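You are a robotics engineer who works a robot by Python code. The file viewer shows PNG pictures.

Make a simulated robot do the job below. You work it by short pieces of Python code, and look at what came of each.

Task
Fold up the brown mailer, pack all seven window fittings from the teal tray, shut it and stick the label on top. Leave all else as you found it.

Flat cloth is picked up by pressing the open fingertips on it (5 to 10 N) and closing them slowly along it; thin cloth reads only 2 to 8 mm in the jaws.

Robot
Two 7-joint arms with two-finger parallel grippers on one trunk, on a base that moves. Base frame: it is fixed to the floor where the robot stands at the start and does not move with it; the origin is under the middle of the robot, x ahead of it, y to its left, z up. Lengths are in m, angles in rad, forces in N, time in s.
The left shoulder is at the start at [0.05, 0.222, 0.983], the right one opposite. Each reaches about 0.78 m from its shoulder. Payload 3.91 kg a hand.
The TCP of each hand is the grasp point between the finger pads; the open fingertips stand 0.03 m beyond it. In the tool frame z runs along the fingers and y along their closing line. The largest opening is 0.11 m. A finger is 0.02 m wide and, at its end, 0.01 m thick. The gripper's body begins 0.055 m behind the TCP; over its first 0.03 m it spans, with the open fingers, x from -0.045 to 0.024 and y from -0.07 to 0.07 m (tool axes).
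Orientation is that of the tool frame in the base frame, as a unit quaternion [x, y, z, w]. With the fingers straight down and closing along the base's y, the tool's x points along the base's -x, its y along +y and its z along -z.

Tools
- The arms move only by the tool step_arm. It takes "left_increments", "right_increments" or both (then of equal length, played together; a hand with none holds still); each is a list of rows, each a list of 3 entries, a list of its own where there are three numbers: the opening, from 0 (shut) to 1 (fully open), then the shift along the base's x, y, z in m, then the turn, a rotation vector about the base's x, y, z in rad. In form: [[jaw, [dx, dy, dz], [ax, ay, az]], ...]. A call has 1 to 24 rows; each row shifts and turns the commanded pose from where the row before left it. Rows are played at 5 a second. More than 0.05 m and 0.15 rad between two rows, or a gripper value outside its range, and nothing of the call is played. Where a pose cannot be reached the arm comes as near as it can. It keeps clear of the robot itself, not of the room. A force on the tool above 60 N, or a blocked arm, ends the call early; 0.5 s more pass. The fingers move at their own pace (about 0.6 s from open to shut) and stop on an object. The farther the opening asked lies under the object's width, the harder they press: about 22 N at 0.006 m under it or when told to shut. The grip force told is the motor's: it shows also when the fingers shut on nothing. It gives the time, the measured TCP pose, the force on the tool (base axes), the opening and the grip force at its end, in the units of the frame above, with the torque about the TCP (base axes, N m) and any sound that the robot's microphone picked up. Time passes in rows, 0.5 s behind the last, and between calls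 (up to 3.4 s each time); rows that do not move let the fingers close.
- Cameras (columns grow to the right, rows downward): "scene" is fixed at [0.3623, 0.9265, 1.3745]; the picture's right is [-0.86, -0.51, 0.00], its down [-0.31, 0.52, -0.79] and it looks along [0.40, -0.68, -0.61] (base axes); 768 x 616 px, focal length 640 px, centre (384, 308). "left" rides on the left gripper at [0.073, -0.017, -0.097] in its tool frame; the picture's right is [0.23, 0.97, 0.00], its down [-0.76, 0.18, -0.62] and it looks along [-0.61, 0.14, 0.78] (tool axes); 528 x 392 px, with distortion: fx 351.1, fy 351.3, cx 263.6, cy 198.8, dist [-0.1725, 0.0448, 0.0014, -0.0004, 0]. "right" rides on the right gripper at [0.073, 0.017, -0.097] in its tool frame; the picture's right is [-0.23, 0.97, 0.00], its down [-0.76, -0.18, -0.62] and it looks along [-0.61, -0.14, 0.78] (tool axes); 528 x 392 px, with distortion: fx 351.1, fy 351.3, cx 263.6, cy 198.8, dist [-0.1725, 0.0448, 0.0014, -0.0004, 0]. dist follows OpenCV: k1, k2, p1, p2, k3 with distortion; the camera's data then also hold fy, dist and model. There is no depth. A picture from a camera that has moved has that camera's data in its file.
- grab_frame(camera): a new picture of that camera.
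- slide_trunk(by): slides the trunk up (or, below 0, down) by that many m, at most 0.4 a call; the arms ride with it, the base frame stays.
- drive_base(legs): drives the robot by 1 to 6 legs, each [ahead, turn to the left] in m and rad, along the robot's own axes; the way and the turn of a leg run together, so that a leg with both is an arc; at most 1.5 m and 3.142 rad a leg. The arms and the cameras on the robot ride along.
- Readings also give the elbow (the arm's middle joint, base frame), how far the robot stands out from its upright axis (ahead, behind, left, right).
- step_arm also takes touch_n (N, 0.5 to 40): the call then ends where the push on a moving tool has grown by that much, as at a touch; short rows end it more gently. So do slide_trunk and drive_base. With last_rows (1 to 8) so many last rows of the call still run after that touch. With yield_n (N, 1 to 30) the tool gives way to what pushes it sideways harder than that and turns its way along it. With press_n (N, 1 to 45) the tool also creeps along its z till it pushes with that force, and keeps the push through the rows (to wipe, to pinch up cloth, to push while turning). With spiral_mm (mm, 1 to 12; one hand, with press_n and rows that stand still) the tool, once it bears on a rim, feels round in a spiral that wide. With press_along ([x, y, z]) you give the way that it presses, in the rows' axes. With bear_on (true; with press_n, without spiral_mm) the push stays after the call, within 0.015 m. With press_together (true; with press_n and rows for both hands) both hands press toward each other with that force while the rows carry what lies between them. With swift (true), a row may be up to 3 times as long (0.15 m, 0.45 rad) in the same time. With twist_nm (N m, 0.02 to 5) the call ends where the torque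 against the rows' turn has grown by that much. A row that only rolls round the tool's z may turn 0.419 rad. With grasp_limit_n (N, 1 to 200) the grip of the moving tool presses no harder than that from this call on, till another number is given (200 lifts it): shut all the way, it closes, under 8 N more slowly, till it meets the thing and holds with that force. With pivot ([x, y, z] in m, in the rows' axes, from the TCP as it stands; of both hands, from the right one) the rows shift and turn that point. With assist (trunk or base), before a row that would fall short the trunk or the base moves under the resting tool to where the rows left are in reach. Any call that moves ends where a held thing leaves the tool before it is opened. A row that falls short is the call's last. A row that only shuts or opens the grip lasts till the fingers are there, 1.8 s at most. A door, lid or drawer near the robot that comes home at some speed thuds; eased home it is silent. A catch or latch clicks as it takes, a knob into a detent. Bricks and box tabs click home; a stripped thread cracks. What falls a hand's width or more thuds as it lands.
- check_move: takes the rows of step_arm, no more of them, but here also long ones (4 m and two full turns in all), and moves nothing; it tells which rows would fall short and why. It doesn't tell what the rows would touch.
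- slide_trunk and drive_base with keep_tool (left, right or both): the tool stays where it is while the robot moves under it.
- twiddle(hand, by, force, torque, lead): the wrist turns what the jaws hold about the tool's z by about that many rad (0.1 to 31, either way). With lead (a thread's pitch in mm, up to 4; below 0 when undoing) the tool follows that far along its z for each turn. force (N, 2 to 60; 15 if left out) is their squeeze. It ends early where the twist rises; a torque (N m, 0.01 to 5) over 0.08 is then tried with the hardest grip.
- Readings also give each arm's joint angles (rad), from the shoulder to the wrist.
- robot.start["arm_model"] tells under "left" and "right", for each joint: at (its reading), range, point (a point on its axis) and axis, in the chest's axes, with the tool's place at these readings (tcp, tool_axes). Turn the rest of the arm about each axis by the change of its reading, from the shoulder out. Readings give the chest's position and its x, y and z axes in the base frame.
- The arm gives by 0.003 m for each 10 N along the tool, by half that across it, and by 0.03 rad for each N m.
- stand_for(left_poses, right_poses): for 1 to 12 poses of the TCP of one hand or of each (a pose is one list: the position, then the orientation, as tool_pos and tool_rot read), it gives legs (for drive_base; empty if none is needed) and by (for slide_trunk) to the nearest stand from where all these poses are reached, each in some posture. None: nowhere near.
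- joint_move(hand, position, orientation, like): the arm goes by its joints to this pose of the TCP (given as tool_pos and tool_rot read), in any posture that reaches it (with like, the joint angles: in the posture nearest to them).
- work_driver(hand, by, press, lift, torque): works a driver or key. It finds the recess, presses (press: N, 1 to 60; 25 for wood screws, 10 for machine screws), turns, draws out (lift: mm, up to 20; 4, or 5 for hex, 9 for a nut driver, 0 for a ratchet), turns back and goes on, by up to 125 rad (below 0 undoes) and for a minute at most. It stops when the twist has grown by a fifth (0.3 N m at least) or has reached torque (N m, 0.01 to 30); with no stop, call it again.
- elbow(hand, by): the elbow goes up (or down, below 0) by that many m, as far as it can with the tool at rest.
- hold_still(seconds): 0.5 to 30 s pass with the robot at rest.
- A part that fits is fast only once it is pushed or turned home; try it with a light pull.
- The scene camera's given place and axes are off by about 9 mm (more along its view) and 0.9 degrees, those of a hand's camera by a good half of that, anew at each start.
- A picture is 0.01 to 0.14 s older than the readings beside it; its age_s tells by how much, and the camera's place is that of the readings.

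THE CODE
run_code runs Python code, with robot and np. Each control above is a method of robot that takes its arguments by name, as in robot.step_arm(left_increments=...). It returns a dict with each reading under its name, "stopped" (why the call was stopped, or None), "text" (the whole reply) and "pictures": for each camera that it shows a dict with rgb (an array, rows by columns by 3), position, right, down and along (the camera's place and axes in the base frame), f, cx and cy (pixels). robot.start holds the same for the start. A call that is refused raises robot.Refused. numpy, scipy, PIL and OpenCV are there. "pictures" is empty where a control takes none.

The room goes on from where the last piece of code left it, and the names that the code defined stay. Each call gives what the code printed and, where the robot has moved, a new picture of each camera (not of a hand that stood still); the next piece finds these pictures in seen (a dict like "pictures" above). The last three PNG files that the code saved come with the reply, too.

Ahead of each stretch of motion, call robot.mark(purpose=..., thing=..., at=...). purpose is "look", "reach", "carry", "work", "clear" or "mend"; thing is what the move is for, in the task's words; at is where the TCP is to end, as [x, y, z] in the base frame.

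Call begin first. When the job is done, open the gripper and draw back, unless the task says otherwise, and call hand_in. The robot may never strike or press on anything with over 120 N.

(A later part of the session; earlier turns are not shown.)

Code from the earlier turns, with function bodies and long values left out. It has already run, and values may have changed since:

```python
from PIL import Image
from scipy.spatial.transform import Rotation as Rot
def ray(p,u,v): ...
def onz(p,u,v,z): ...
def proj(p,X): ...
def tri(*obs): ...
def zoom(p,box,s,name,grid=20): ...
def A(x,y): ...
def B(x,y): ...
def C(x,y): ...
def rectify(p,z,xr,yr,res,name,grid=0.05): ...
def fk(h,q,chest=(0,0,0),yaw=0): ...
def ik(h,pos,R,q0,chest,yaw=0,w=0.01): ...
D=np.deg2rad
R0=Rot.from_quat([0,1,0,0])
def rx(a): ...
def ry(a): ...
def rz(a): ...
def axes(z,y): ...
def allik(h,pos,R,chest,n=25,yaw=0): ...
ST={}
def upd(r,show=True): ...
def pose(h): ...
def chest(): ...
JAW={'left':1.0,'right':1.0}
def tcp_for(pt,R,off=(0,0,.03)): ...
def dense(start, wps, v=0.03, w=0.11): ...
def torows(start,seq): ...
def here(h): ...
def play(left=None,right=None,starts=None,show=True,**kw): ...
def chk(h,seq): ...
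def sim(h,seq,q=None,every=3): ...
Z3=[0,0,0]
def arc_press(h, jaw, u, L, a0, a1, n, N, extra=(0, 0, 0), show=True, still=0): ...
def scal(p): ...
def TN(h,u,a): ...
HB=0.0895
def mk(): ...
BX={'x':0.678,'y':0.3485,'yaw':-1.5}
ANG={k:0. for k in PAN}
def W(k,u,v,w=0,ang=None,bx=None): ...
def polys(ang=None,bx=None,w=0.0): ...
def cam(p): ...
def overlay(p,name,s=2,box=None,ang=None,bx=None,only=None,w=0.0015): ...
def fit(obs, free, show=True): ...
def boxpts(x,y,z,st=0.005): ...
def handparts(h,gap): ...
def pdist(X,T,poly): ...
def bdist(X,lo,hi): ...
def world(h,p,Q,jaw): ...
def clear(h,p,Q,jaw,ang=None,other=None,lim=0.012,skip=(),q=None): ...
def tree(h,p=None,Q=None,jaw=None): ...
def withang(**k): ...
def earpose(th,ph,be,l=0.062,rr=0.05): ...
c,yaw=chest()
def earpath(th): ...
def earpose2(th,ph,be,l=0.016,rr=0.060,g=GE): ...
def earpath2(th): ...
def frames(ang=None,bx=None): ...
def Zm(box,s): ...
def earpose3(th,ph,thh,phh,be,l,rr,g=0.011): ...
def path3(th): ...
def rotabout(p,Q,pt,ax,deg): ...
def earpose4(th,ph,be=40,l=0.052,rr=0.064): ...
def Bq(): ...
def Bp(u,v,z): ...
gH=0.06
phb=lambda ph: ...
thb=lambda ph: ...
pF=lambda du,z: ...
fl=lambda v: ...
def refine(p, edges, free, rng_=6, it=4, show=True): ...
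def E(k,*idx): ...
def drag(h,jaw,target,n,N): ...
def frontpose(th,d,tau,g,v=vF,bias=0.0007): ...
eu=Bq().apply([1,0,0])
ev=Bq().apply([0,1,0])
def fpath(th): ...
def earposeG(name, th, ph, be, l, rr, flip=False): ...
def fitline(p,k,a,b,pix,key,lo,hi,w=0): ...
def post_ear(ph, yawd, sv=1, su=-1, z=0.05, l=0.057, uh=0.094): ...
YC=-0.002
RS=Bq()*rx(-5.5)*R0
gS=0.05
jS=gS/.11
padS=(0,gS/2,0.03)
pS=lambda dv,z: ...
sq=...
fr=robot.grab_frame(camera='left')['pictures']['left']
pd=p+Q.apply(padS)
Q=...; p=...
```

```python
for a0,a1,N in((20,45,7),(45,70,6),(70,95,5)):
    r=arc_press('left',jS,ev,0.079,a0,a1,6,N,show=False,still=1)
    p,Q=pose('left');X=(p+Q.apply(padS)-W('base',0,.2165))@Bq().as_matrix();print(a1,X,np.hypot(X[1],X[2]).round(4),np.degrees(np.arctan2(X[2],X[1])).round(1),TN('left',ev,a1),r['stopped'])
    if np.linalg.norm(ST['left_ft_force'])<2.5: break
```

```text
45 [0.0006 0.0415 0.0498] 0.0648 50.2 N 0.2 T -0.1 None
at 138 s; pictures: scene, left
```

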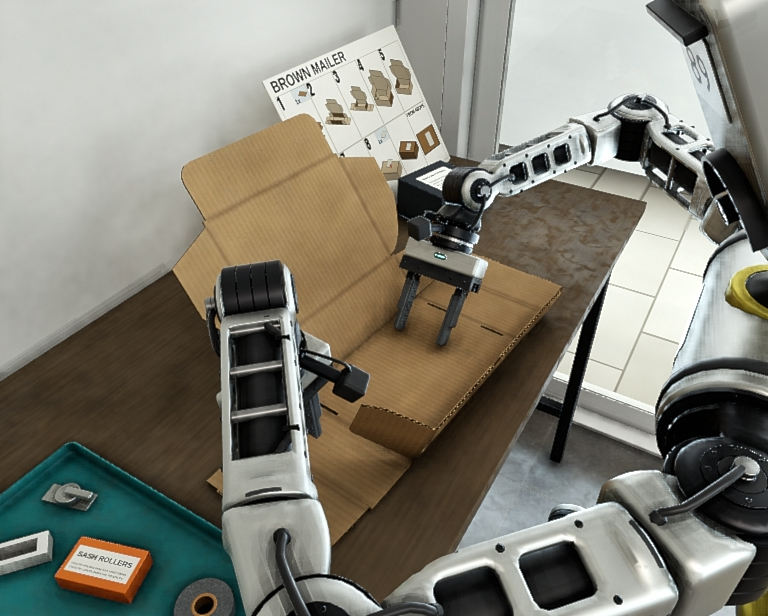

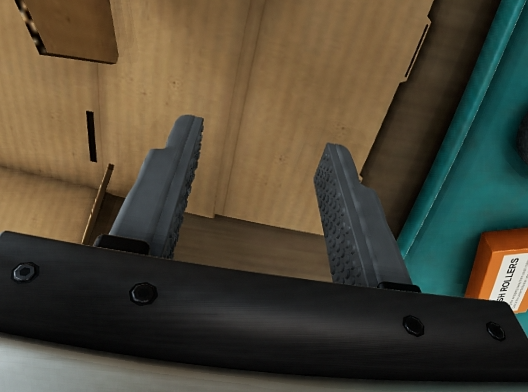

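```python
L_=seen['left'];sc=seen['scene']
zoom(L_,(180,0,480,260),4,'a.png',20);zoom(sc,(190,400,440,570),5,'b.png',20)
```

```text
at 138 s; pictures: a.png, b.png
```

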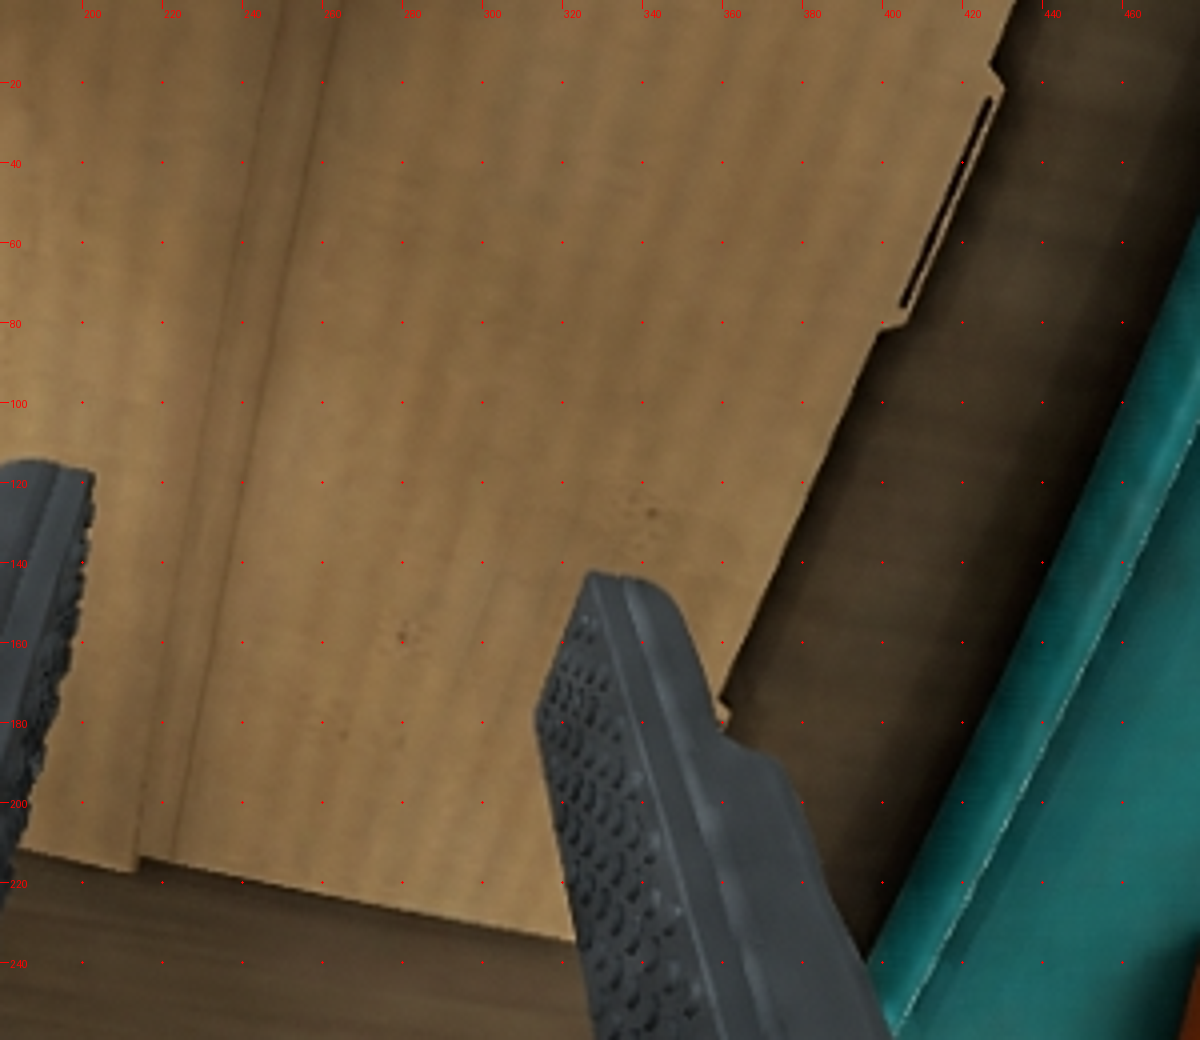

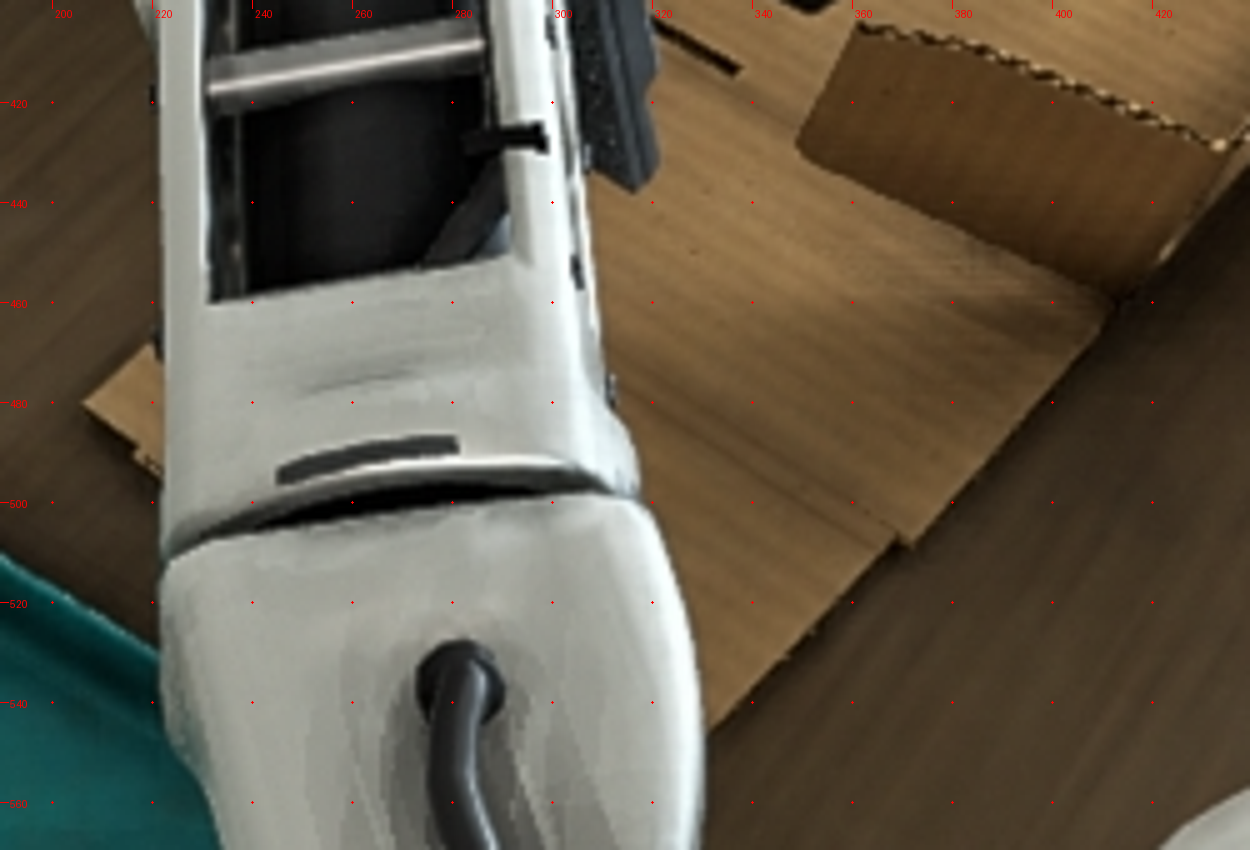

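```python
ANG.update(innerL=0,spineL=0)
print(proj(cam(sc),W('innerL',.083,.297,.0015)),proj(cam(sc),W('sideL',-.0895,.215,.0015)))
fit([(sc,'innerL',(.083,.297),(205.9,479.9))],['innerL'])
for nm,px,uv in (('tab a',(399.2,81.8),(-.031,.297)),('tab b',(427,15.3),(-.063,.297)),('tab c',(359,173.8),(.031,.297)),('spine',(222.5,214),(.086,.222))):
    print(nm,[onz(L_,*px,z)[:2] for z in(.783,.788)],W('innerL',*uv,.0015))
fit([(sc,'earFL',(-HB-.058,.218,0),(361,404.5)),(sc,'earFL',(-HB-.004,.217,-.0015),(348.5,429.5)),(sc,'front',(-HB-.076,.1345,0),(433,428))],['front','earFL'])
```

```text
[[206.7558 481.2039]] [[371.9476 508.542 ]]
{'innerL': np.float64(1.8652)} res [ 0.6 -0.1]
tab a [array([0.655 , 0.6446]), array([0.6537, 0.6429])] [0.6528 0.6469 0.7854]
tab b [array([0.6205, 0.6477]), array([0.6201, 0.646 ])] [0.621  0.6501 0.7854]
tab c [array([0.7139, 0.6394]), array([0.7109, 0.6378])] [0.7145 0.6405 0.7854]
spine [array([0.7622, 0.5591]), array([0.7578, 0.5598])] [0.7615 0.5603 0.783 ]
{'front': np.float64(72.2054), 'earFL': np.float64(73.5524)} res [-0.9 -0.3  1.8  0.7  0.2  0.7]
at 138 s; pictures: none, as the robot has not moved
```

```python
ANG.update(front=73,earFL=73)
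robot.mark(purpose='mend',thing='left inner wall (edge slipped off)',at=fl(pS(0.003,0.0003)))
sq=dense(here('left'),[(pS(0.004,0.028),RS,jS,3),(pS(0.004,0.006),RS,jS,2)])
r=play(sq,show=False)
r=play(dense(here('left'),[(pS(0.0025,0.0004),RS,jS,2)]),show=False)
p,Q=pose('left');pd=p+Q.apply(padS);print('pad',pd,ST['left_ft_force'])
r=upd(robot.step_arm(left_increments=[[jS,fl(-0.0015*ev),Z3]]*2+[[jS,Z3,Z3]]*3,press_n=6,press_along=fl(-ev)))
p,Q=pose('left');pd=p+Q.apply(padS);print('pad',pd)
```

```text
pad [0.6828 0.6429 0.7808] [-0.5, 0.4, 0.3]
stopped: None
  L [0.6809, 0.6187, 0.8138] F [2.3, 7.4, 0.2] T [0.2, -0.05, -0.02] gap 0.052 g 3.5 q [ 1.45  1.04 -1.35  1.79  1.61 -1.64  0.65]
  R [0.6756, 0.2727, 0.813] F [2.7, -2.1, 27.2] T [0.2, 0.41, -0.11] gap 0.0588 g 0.0 q [ 1.71  0.78 -1.81  1.84 -1.12  0.88 -0.69]
  > left joints allow a turn about the tool's z of: [3.665, -2.269]
pad [0.683  0.6407 0.7816]
at 141 s; pictures: scene, left
```

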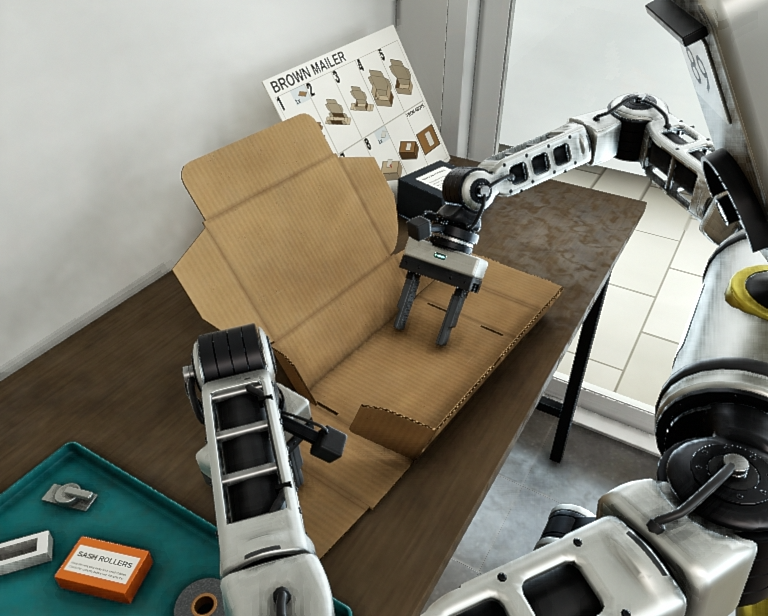

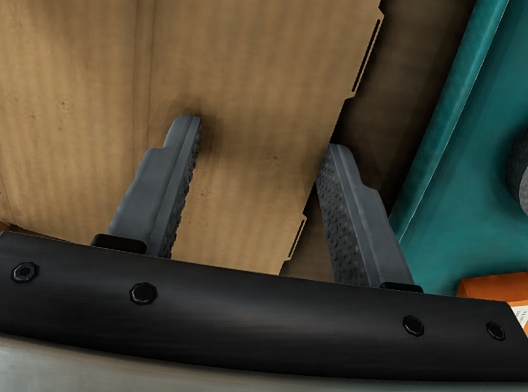

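```python
def arc_roll(h,jaw,pad,u,L,a0,a1,rolls,N,adir,rax,show=True,still=1):
    u=np.array(u,float);e=lambda a:np.cos(D(a))*u+np.sin(D(a))*np.array([0,0,1.]);n=len(rolls);an=np.linspace(a0,a1,n+1)
    rows=[[jaw,fl(L*(e(an[i+1])-e(an[i]))),fl(np.array(rax)*D(rolls[i]))] for i in range(n)]+[[jaw,Z3,Z3]]*still
    return upd(robot.step_arm(**{h+'_increments':rows},press_n=N,press_along=fl(-e(adir)),pivot=fl(pose(h)[1].apply(pad))),show)
robot.mark(purpose='work',thing='fold up the left inner wall',at=[0.676,0.56,0.88])
r=arc_roll('left',jS,(0,0.026,0.03),ev,0.0785,2,35,[2.5]*12,6,15,-eu)
p,Q=pose('left');X=(p+Q.apply(padS)-W('base',0,.2165))@Bq().as_matrix();print(X,np.hypot(X[1],X[2]).round(4),np.degrees(np.arctan2(X[2],X[1])).round(1),TN('left',ev,35))
```

```text
stopped: None
  L [0.6824, 0.6246, 0.864] F [0.6, 7.2, 3.3] T [0.31, 0.0, -0.04] gap 0.0515 g 2.7 q [ 1.36  1.16 -1.18  1.61  2.07 -1.56  0.39]
  R [0.6755, 0.2726, 0.813] F [1.9, -2.1, 26.9] T [0.17, 0.31, -0.14] gap 0.0588 g 0.0 q [ 1.71  0.78 -1.81  1.84 -1.12  0.88 -0.69]
  > left joints allow a turn about the tool's z of: [3.491, -2.618]
[0.0004 0.0646 0.0436] 0.0779 34.0 N 7.8 T 1.4
at 144 s; pictures: scene, left
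```

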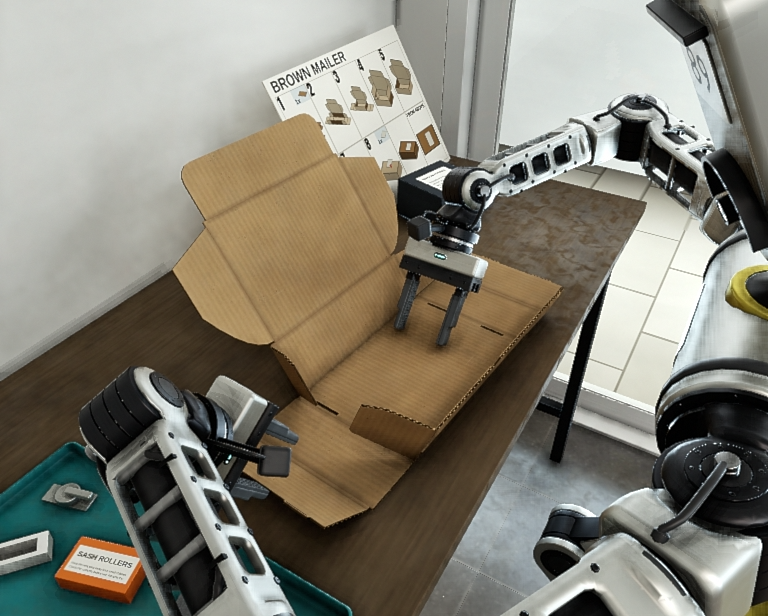

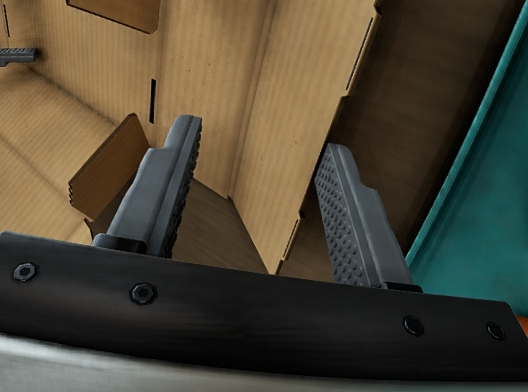

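```python
def where(h,pad,sv=1):
    p,Q=pose(h);X=(p+Q.apply(pad)-W('base',0,sv*.2165))@Bq().as_matrix();return 'r %.4f a %.1f u %.4f'%(np.hypot(X[1],X[2]),np.degrees(np.arctan2(X[2],sv*X[1])),X[0])
for a0,a1,N,ro in((35,60,7,0),(60,85,6,-1.5),(85,112,4,-2.3),(112,138,2.5,-1.7)):
    r=arc_roll('left',jS,(0,0.027,0.03),ev,0.079,a0,a1,[ro]*6,N,(a0+a1)/2,-eu,show=False,still=1)
    print(a1,where('left',padS),TN('left',ev,a1),ST['left_ft_force'],r['stopped'])
    if np.linalg.norm(ST['left_ft_force'])<0.4*N+0.3: break
```

```text
60 r 0.0781 a 60.4 u 0.0005 N 4.3 T 1.8 [0.4, 3.7, 2.8] None
85 r 0.0787 a 87.0 u 0.0011 N 3.0 T 2.0 [1.7, 2.1, 2.8] None
112 r 0.0771 a 115.9 u -0.0010 N 0.1 T 1.1 [0.6, 0.9, 0.5] None
at 149 s; pictures: scene, left
```

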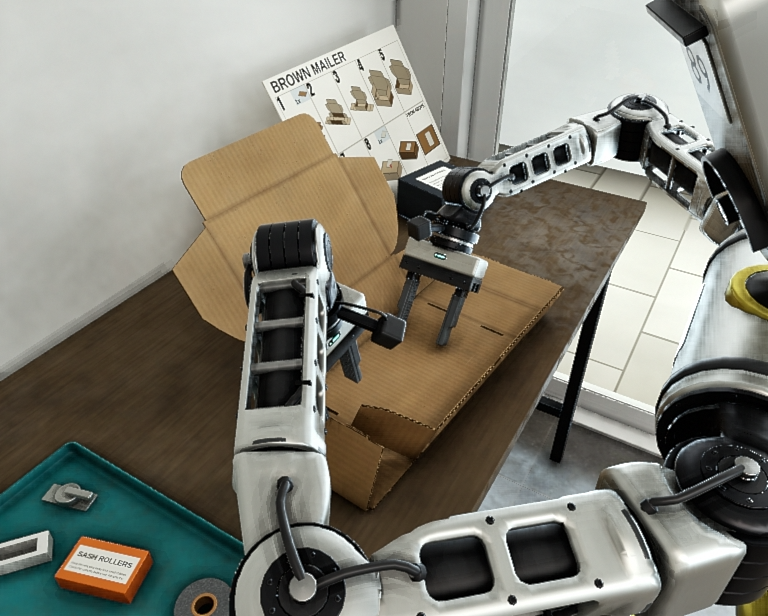

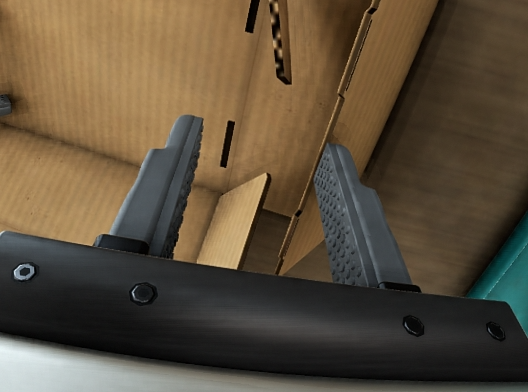

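```python
p,Q=pose('left')
def inner_pt(a,r_,sv=1): return W('base',0,sv*.2165)+r_*(np.cos(D(a))*sv*ev+np.sin(D(a))*np.array([0,0,1.]))
sq=[(tcp_for(inner_pt(a,rr),Q,padS),Q,jS) for a,rr in zip(np.linspace(116,143,6)[1:],np.linspace(.077,.072,6)[1:])]
r=play(sq+[sq[-1]])
fr=robot.grab_frame(camera='left')['pictures']['left'];Image.fromarray(fr['rgb']).save('a.png')
robot.mark(purpose='clear',thing='left inner wall',at=fl(tcp_for(inner_pt(55,0.085),Q,padS)))
sq=[(tcp_for(inner_pt(a,rr),Q,padS),Q,jS) for a,rr in zip(np.linspace(143,52,9)[1:],np.linspace(.072,.076,9)[1:])]
r=play(sq)
```

```text
stopped: None
  L [0.6692, 0.489, 0.8602] F [-0.3, 0.4, 1.1] T [0.08, -0.03, 0.01] gap 0.0501 g 0.1 q [ 1.52  0.78 -1.3   1.83  1.73 -1.63  0.98]
  R [0.6755, 0.2726, 0.813] F [2.1, -2.6, 26.0] T [0.2, 0.37, -0.09] gap 0.0588 g 0.1 q [ 1.71  0.78 -1.81  1.84 -1.12  0.88 -0.69]
  > left joints allow a turn about the tool's z of: [3.84, -2.094]
stopped: None
  L [0.6777, 0.5927, 0.8758] F [1.0, 0.3, -0.4] T [-0.01, 0.02, -0.02] gap 0.0501 g 0.1 q [ 1.5   1.01 -1.23  1.76  1.77 -1.72  0.7 ]
  R [0.6755, 0.2726, 0.813] F [2.1, -2.0, 27.0] T [0.19, 0.36, -0.11] gap 0.0588 g 0.0 q [ 1.71  0.78 -1.81  1.84 -1.12  0.88 -0.69]
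  > left joints allow a turn about the tool's z of: [3.665, -2.269]
at 153 s; pictures: scene, left, a.png
```

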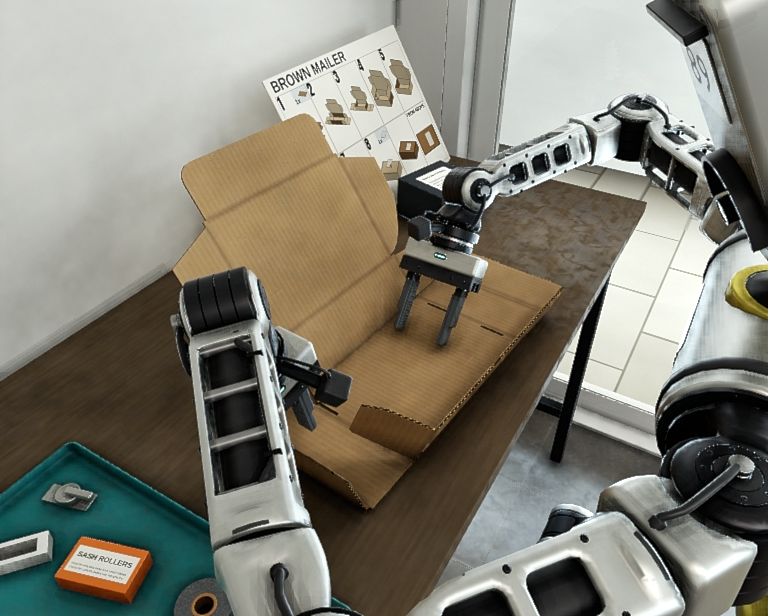

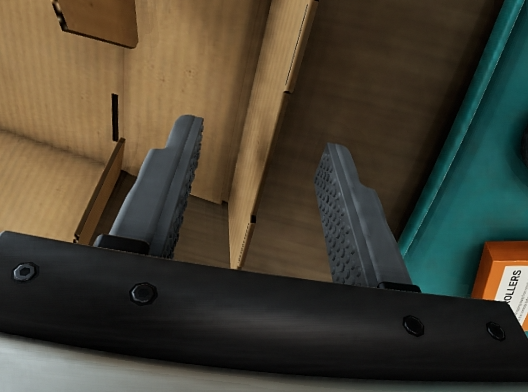

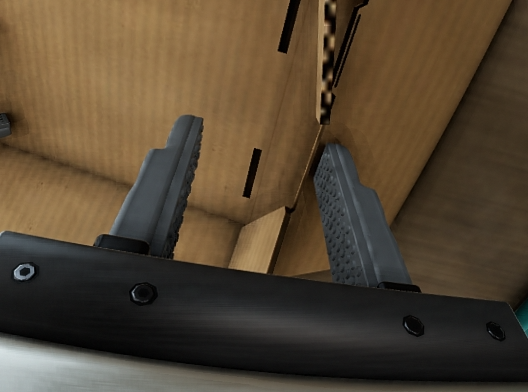

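```python
L_=seen['left'];sc=seen['scene']
BX['y']+=-0.002;YC=0
def setpsi(n,psi,a=None,f=0.5):
    a=ANG if a is None else a;a['spine'+n]=psi*f;a['inner'+n]=psi*(1-f);return a
setpsi('L',72)
fit([(L_,'innerL',(-.031,.297,0),(287.5,94)),(L_,'innerL',(.083,.297,0),(238,268)),(L_,'innerL',(.032,.3,0),(253,217))],['spineL','innerL'])
overlay(L_,'a.png',w=0)
psi0=ANG['spineL']+ANG['innerL'];setpsi('L',psi0)
def innerpose(n,al,psi,d=0.070,u=0.0,lag=0):
    sv=1 if n=='L' else -1;a=setpsi(n,psi,withang(**{'side'+n:al}));T=frames(a)['inner'+n]
    Q=axes(-sv*T[:3,1],-sv*T[:3,2]);Q=Rot.from_rotvec(-sv*eu*D(lag))*Q
    return (T@np.array([u,sv*(.222+d),0,1]))[:3],Q,a
oth=tree('right');q=np.array(ST['left_joint angles'])
for al,psi in[(0,psi0),(25,62),(50,52),(70,46)]:
    p,Q,a=innerpose('L',al,psi);q,e,er=ik('left',p,Q,q,c,yaw);print(al,p.round(3),q.round(2),round(e,3),round(er,2),clear('left',p,Q,0.03,a,oth,skip=('innerL',),q=q))
```

```text
{'spineL': np.float64(-59.0747), 'innerL': np.float64(129.2602)} res [ 3.1 -9.6 -3.7  8.7  1.4 -2.7]
0 [0.678 0.59  0.851] [ 1.41  1.06 -1.22  1.75  1.82 -1.6   0.62] 0.0 0.0 []
25 [0.675 0.561 0.89 ] [ 1.59  0.87 -1.28  1.8   1.69 -1.82  0.85] 0.0 0.0 []
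50 [0.671 0.52  0.916] [ 1.75  0.64 -1.41  1.77  1.65 -1.99  1.02] 0.0 0.0 []
70 [0.667 0.479 0.924] [ 1.95  0.41 -1.68  1.69  1.73 -1.99  1.12] 0.0 0.0 []
at 153 s; pictures: a.png
```

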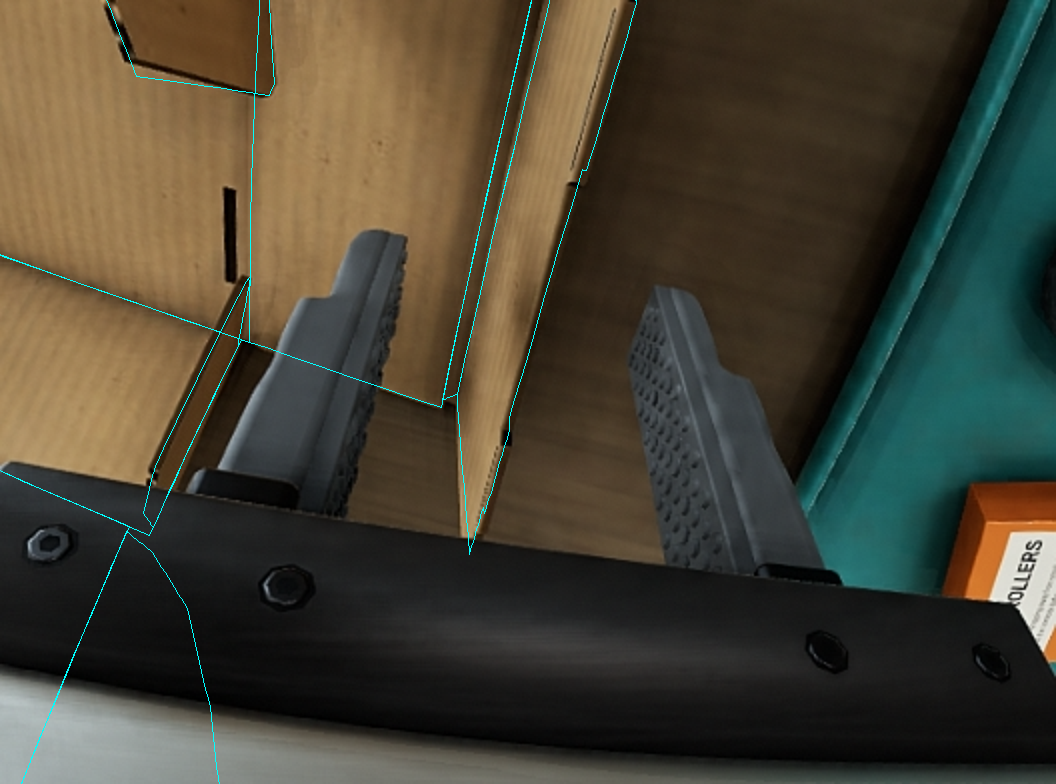

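```python
setpsi('L',71,f=0.4)
def innerpose(n,al,psi,d=0.070,u=0.0,lag=0):
    sv=1 if n=='L' else -1;a=setpsi(n,psi,withang(**{'side'+n:al}),0.4);T=frames(a)['inner'+n]
    Q=axes(-sv*T[:3,1],-sv*T[:3,2]);Q=Rot.from_rotvec(-sv*eu*D(lag))*Q
    return (T@np.array([u,sv*(.222+d),0,1]))[:3],Q,a
p,Q,a=innerpose('L',0,71)
robot.mark(purpose='reach',thing='left inner wall',at=fl(p))
sq=dense(here('left'),[(p,Q,0.2,3),(p,Q,0.0,1)])
r=play(sq)
robot.mark(purpose='work',thing='fold up the left outer wall',at=fl(innerpose('L',68,47)[0]))
sq=[(*innerpose('L',al,np.interp(al,[0,68],[71,47]))[:2],0.0) for al in np.linspace(0,68,13)[1:]]
chk('left',sq)
r=play(sq+[sq[-1]]*2)
```

```text
stopped: None
  L [0.6784, 0.59, 0.8507] F [-1.0, 1.7, -0.4] T [0.02, 0.06, 0.03] gap 0.0024 g 22.0 q [ 1.42  1.04 -1.21  1.75  1.81 -1.62  0.63]
  R [0.6755, 0.2726, 0.813] F [1.5, -2.0, 26.3] T [0.22, 0.37, -0.13] gap 0.0588 g 0.0 q [ 1.71  0.78 -1.81  1.84 -1.12  0.88 -0.69]
  > left joints allow a turn about the tool's z of: [3.665, -2.443]
left 12 every row is in reach
stopped: None
  L [0.668, 0.4823, 0.9245] F [3.2, 1.5, 0.8] T [0.19, 0.28, 0.26] gap 0.0024 g 21.6 q [ 1.97  0.41 -1.7   1.68  1.75 -1.97  1.11]
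  R [0.6754, 0.2727, 0.813] F [1.5, -2.5, 26.1] T [0.22, 0.32, -0.13] gap 0.0588 g 0.0 q [ 1.72  0.78 -1.82  1.84 -1.11  0.88 -0.7 ]
  > left joints allow a turn about the tool's z of: [4.014, -1.92]
at 157 s; pictures: scene, left
```

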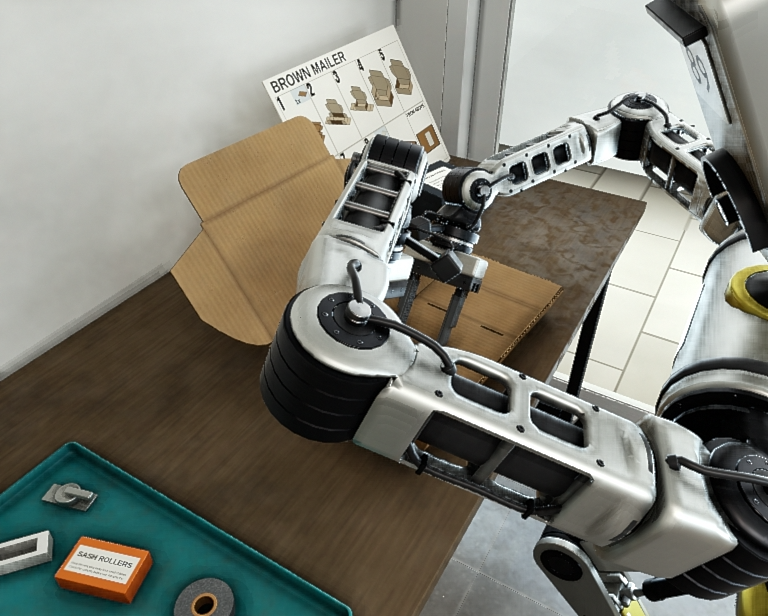

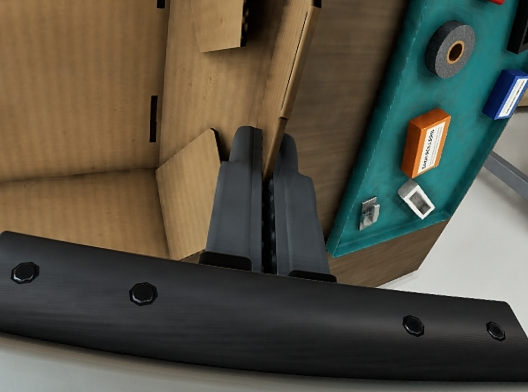

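```python
def sidepose(n,al,psi,roll,g,depth=0.014,u=0.0,off=0.002):
    # outer pad on the outer wall: at its top corner, or with the tip on its face once the wall is steeper than the pad
    sv=1 if n=='L' else -1;a=setpsi(n,psi,withang(**{'side'+n:al}),0.4);Q=Bq()*rx(-sv*roll)*R0
    if al<90-roll: return tcp_for(W('side'+n,u,sv*.219,-off,a),Q,(0,sv*g/2,0.03-depth-.004)),Q,g/.11,a
    return tcp_for(W('side'+n,u,sv*(.215-depth),-off,a),Q,(0,sv*g/2,0.03)),Q,g/.11,a
p,Q,_=here('left')
pm,Qm,am=innerpose('L',42,56,d=0.082)
p2,Q2,j2,a2=sidepose('L',26,64,33,0.10,depth=0.010)
sq=dense(here('left'),[(p,Q,0.12,1),(pm,rx(-8)*Qm,0.6,4),(p2+0.004*ev+[0,0,0.012],Q2,j2,5),(p2,Q2,j2,1)])
aa=setpsi('L',62,withang(sideL=33),.4)
print([clear('left',*s,aa,lim=0.004) for s in sq[5:]])
robot.mark(purpose='reach',thing='left outer wall',at=fl(p2))
r=play(sq)
```

```text
[[], [], [], [], [], ['body/innerL 3']]
stopped: None
  L [0.6712, 0.5249, 0.8557] F [-0.5, 0.0, 0.1] T [0.0, -0.01, -0.01] gap 0.1001 g 0.0 q [ 1.66  1.04 -1.59  1.8   2.1  -1.26  0.6 ]
  R [0.6754, 0.2727, 0.813] F [1.9, -1.8, 25.2] T [0.19, 0.34, -0.11] gap 0.0588 g 0.0 q [ 1.72  0.78 -1.82  1.84 -1.11  0.87 -0.7 ]
  > left joints allow a turn about the tool's z of: [3.665, -2.793]
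at 161 s; pictures: scene, left
```

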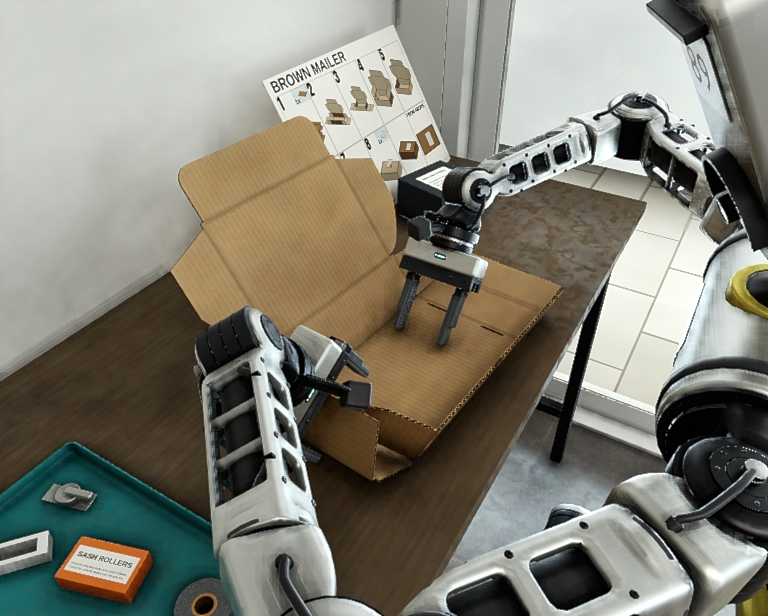

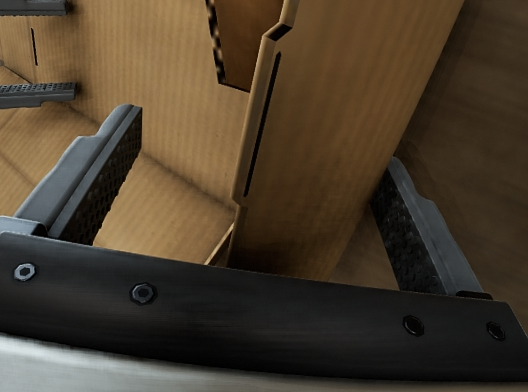

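```python
L_=seen['left'];sc=seen['scene'];ANG['sideL']=32;setpsi('L',62,f=.4)
zoom(sc,(290,370,440,500),7,'b.png',10)
fit([(sc,'sideL',(-.0895,.215,0),(377.5,480)),(sc,'innerL',(-.083,.297,0),(379.5,419)),(L_,'innerL',(-.031,.297,0),(243,206)),(L_,'innerL',(-.063,.297,0),(290,26))],['sideL','innerL'])
overlay(L_,'a.png',w=0)
p,Q=pose('left');T=frames()['sideL'];print('tip in outer wall frame',(p+Q.apply([0,.05,.03])-T[:3,3])@T[:3,:3])
```

```text
{'sideL': np.float64(30.8967), 'innerL': np.float64(43.8659)} res [ 1.2 -1.5 -1.3  0.5  0.4 -0.7 -0.4  0.9]
tip in outer wall frame [-0.0001  0.2061 -0.0157]
at 161 s; pictures: b.png, a.png
```

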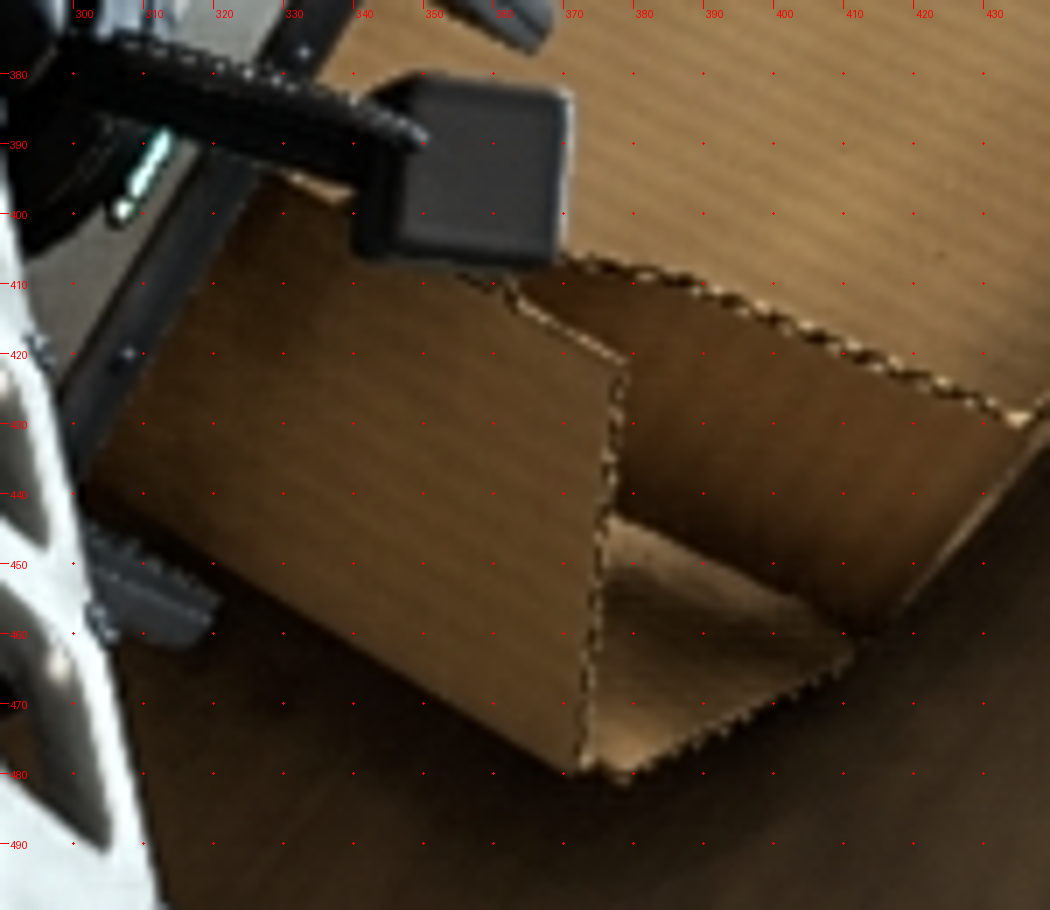

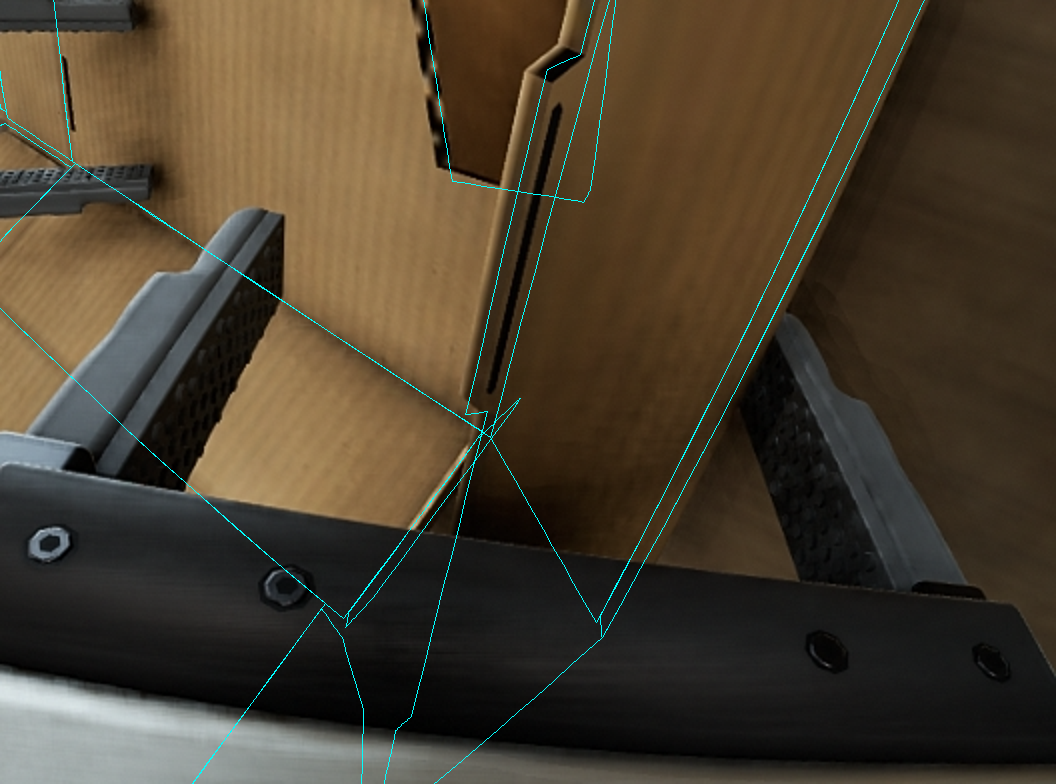

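```python
als=np.linspace(31,88,12)
sq=[sidepose('L',al,68,np.interp(al,[31,88],[33,42]),0.11,off=0.0025)[:3] for al in als]
robot.mark(purpose='work',thing='fold up the left outer wall',at=fl(sq[-1][0]))
oth=tree('right');print([clear('left',*s,setpsi('L',68,withang(sideL=al),.4),oth,lim=0.003,skip=('sideL','spineL')) for s,al in zip(sq,als)])
r=play(sq+[sq[-1]]*2)
```

```text
[['f+/innerL 3'], [], [], [], [], [], [], [], [], [], [], []]
stopped: None
  L [0.6659, 0.4666, 0.9039] F [0.4, 2.1, -1.2] T [0.13, -0.02, 0.01] gap 0.1101 g 0.1 q [ 1.7   0.96 -1.54  1.82  2.22 -1.19  0.7 ]
  R [0.6754, 0.2727, 0.813] F [2.9, -1.9, 25.8] T [0.18, 0.39, -0.08] gap 0.0588 g 0.0 q [ 1.72  0.78 -1.82  1.84 -1.11  0.88 -0.7 ]
  > left joints allow a turn about the tool's z of: [3.84, -2.793]
at 164 s; pictures: scene, left
```

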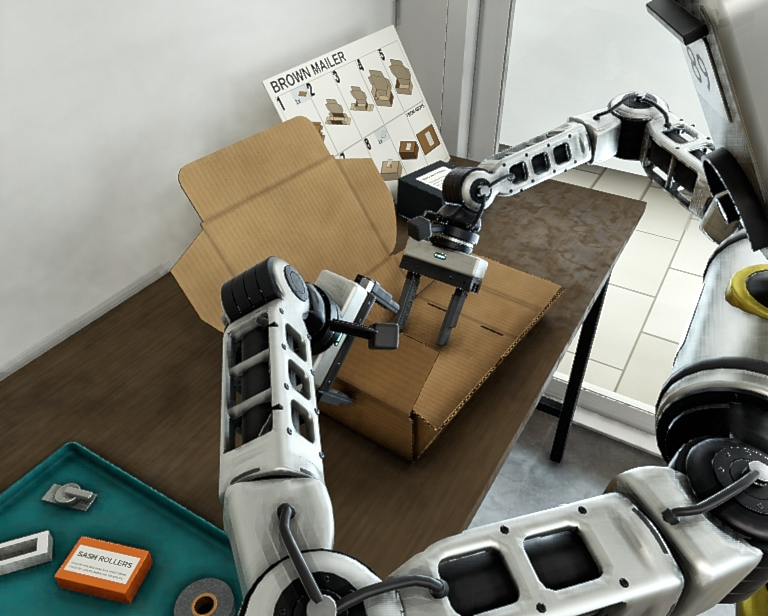

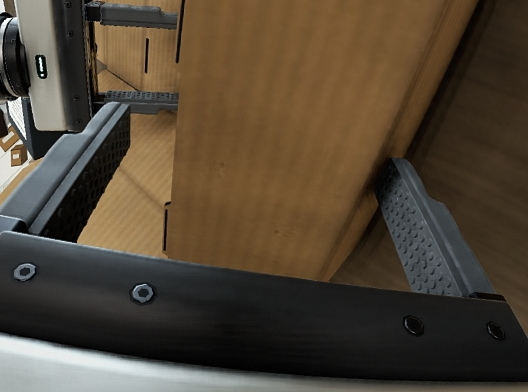

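```python
L_=seen['left'];sc=seen['scene'];ANG['sideL']=88;setpsi('L',65,f=.3)
zoom(sc,(300,280,480,470),6,'b.png',10)
fit([(sc,'sideL',(-.0895,.215,-.0015),(411,414)),(sc,'innerL',(-.083,.297,-.0015),(440,351)),(L_,'innerL',(-.031,.297,-.0015),(180,62)),(L_,'innerL',(.031,.297,-.0015),(171,200))],['sideL','innerL','spineL'])
overlay(L_,'a.png',w=-.0015)
p,Q=pose('left');T=frames()['innerL']
for g in(.11,.09,.075,.06): print(g,'inner tip in inner wall frame',((p+Q.apply([0,.055-g,.03])-T[:3,3])@T[:3,:3])-[0,.222,0])
```

```text
{'sideL': np.float64(90.8505), 'innerL': np.float64(78.0398), 'spineL': np.float64(-24.0449)} res [ 3.4  3.2  0.9  0.1  1.8  1.1 -2.4 -0.6]
0.11 inner tip in inner wall frame [0.0003 0.0957 0.0026]
0.09 inner tip in inner wall frame [0.0004 0.0758 0.0048]
0.075 inner tip in inner wall frame [0.0004 0.0609 0.0065]
0.06 inner tip in inner wall frame [0.0004 0.046  0.0082]
at 164 s; pictures: b.png, a.png
```

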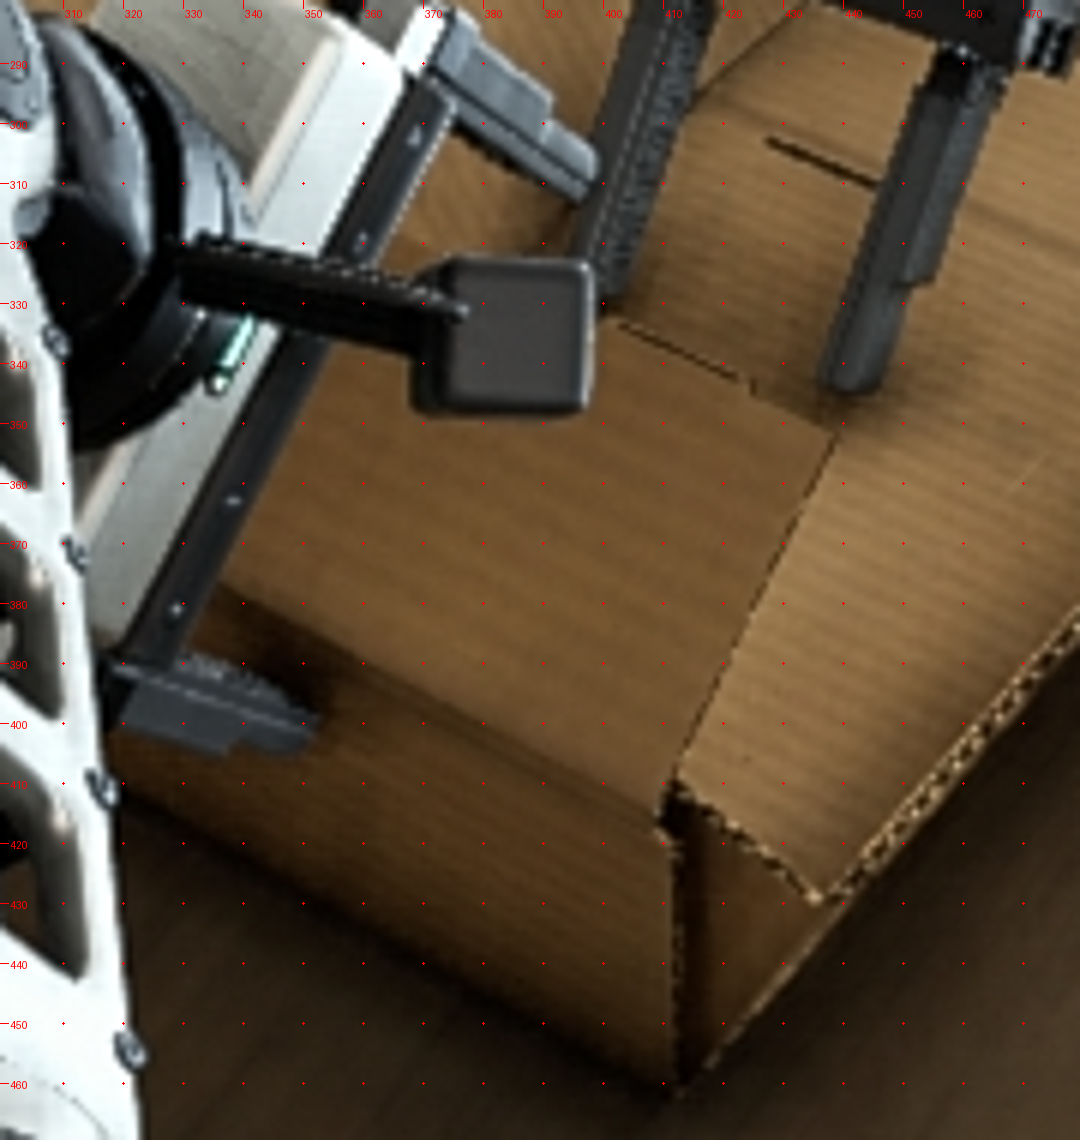

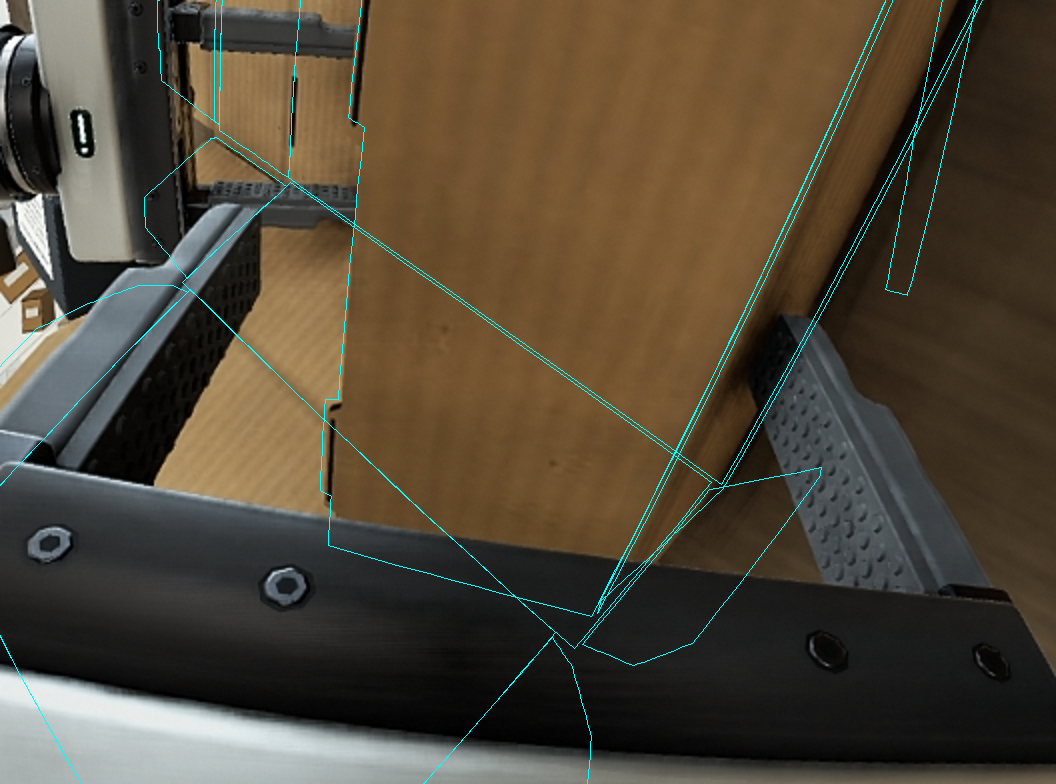

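```python
robot.mark(purpose='work',thing='hold down the mailer base, clear of the back wall',at=fl(pose('right')[0]-0.029*eu))
r=upd(robot.step_arm(right_increments=[[gH/.11,Z3,Z3]]*1,press_n=7,press_along=[0,0,-1],bear_on=True),False)
n=5;rows=[[(gH-(gH-0.004)*(i+1)/n)/.11,fl(-(gH-0.004)/2/n*eu),Z3] for i in range(n)]
r=upd(robot.step_arm(right_increments=rows,press_n=7,press_along=[0,0,-1],bear_on=True),False);JAW['right']=0.004/.11
r=upd(robot.step_arm(right_increments=[[JAW['right'],Z3,Z3]]*2,press_n=15,press_along=[0,0,-1],bear_on=True))
p,Q=pose('left');tipO=p+Q.apply([0,.055,.03]);print('outer tip',(tipO-Bp(0,0,0))@Bq().as_matrix())
def clamp(n,tipO,roll,g):
    sv=1 if n=='L' else -1;Q=Bq()*rx(-sv*roll)*R0;return tcp_for(tipO,Q,(0,sv*g/2,.03)),Q,g/.11
sq=dense(here('left'),[(*clamp('L',tipO+[0,0,0.004],54,0.11),3),(*clamp('L',tipO+[0,0,0.004],54,0.088),2),(*clamp('L',tipO+[0,0,0.004],53,0.068),2)])
T=frames()['innerL']
for s in sq: print(((s[0]+s[1].apply([0,-s[2]*.055,.03])-T[:3,3])@T[:3,:3])-[0,.222,0],end=' ')
robot.mark(purpose='reach',thing='left inner wall',at=fl(sq[-1][0]))
r=play(sq)
```

```text
stopped: None
  L [0.6663, 0.4667, 0.9045] F [0.6, 1.4, -0.5] T [0.1, -0.06, 0.0] gap 0.1101 g 0.0 q [ 1.7   0.96 -1.54  1.82  2.21 -1.19  0.7 ]
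  R [0.6482, 0.275, 0.8121] F [0.0, -2.6, 15.8] T [0.07, 0.03, -0.02] gap 0.0025 g 0.0 q [ 1.75  0.82 -1.85  1.96 -1.18  0.85 -0.59]
  > right joints allow a turn about the tool's z of: [4.189, -2.443]
outer tip [0.0007 0.1425 0.0656]
[ 0.0008  0.0952 -0.0067] [ 0.0007  0.0943 -0.0156] [ 0.0007  0.093  -0.0247] [ 0.0007  0.0825 -0.0211] [ 0.0007  0.0721 -0.0176] [ 0.0007  0.0629 -0.0137] [ 0.0007  0.0536 -0.01  ] stopped: None
  L [0.6693, 0.4915, 0.8939] F [0.4, 1.0, 1.2] T [0.11, -0.02, 0.01] gap 0.0684 g 0.4 q [ 1.58  1.06 -1.51  1.78  2.4  -1.14  0.46]
  R [0.6482, 0.2749, 0.812] F [0.0, -3.7, 14.2] T [0.05, 0.01, -0.01] gap 0.0025 g 0.0 q [ 1.76  0.82 -1.86  1.96 -1.17  0.85 -0.6 ]
  > left joints allow a turn about the tool's z of: [3.665, -2.793]
at 168 s; pictures: scene, right, left
```

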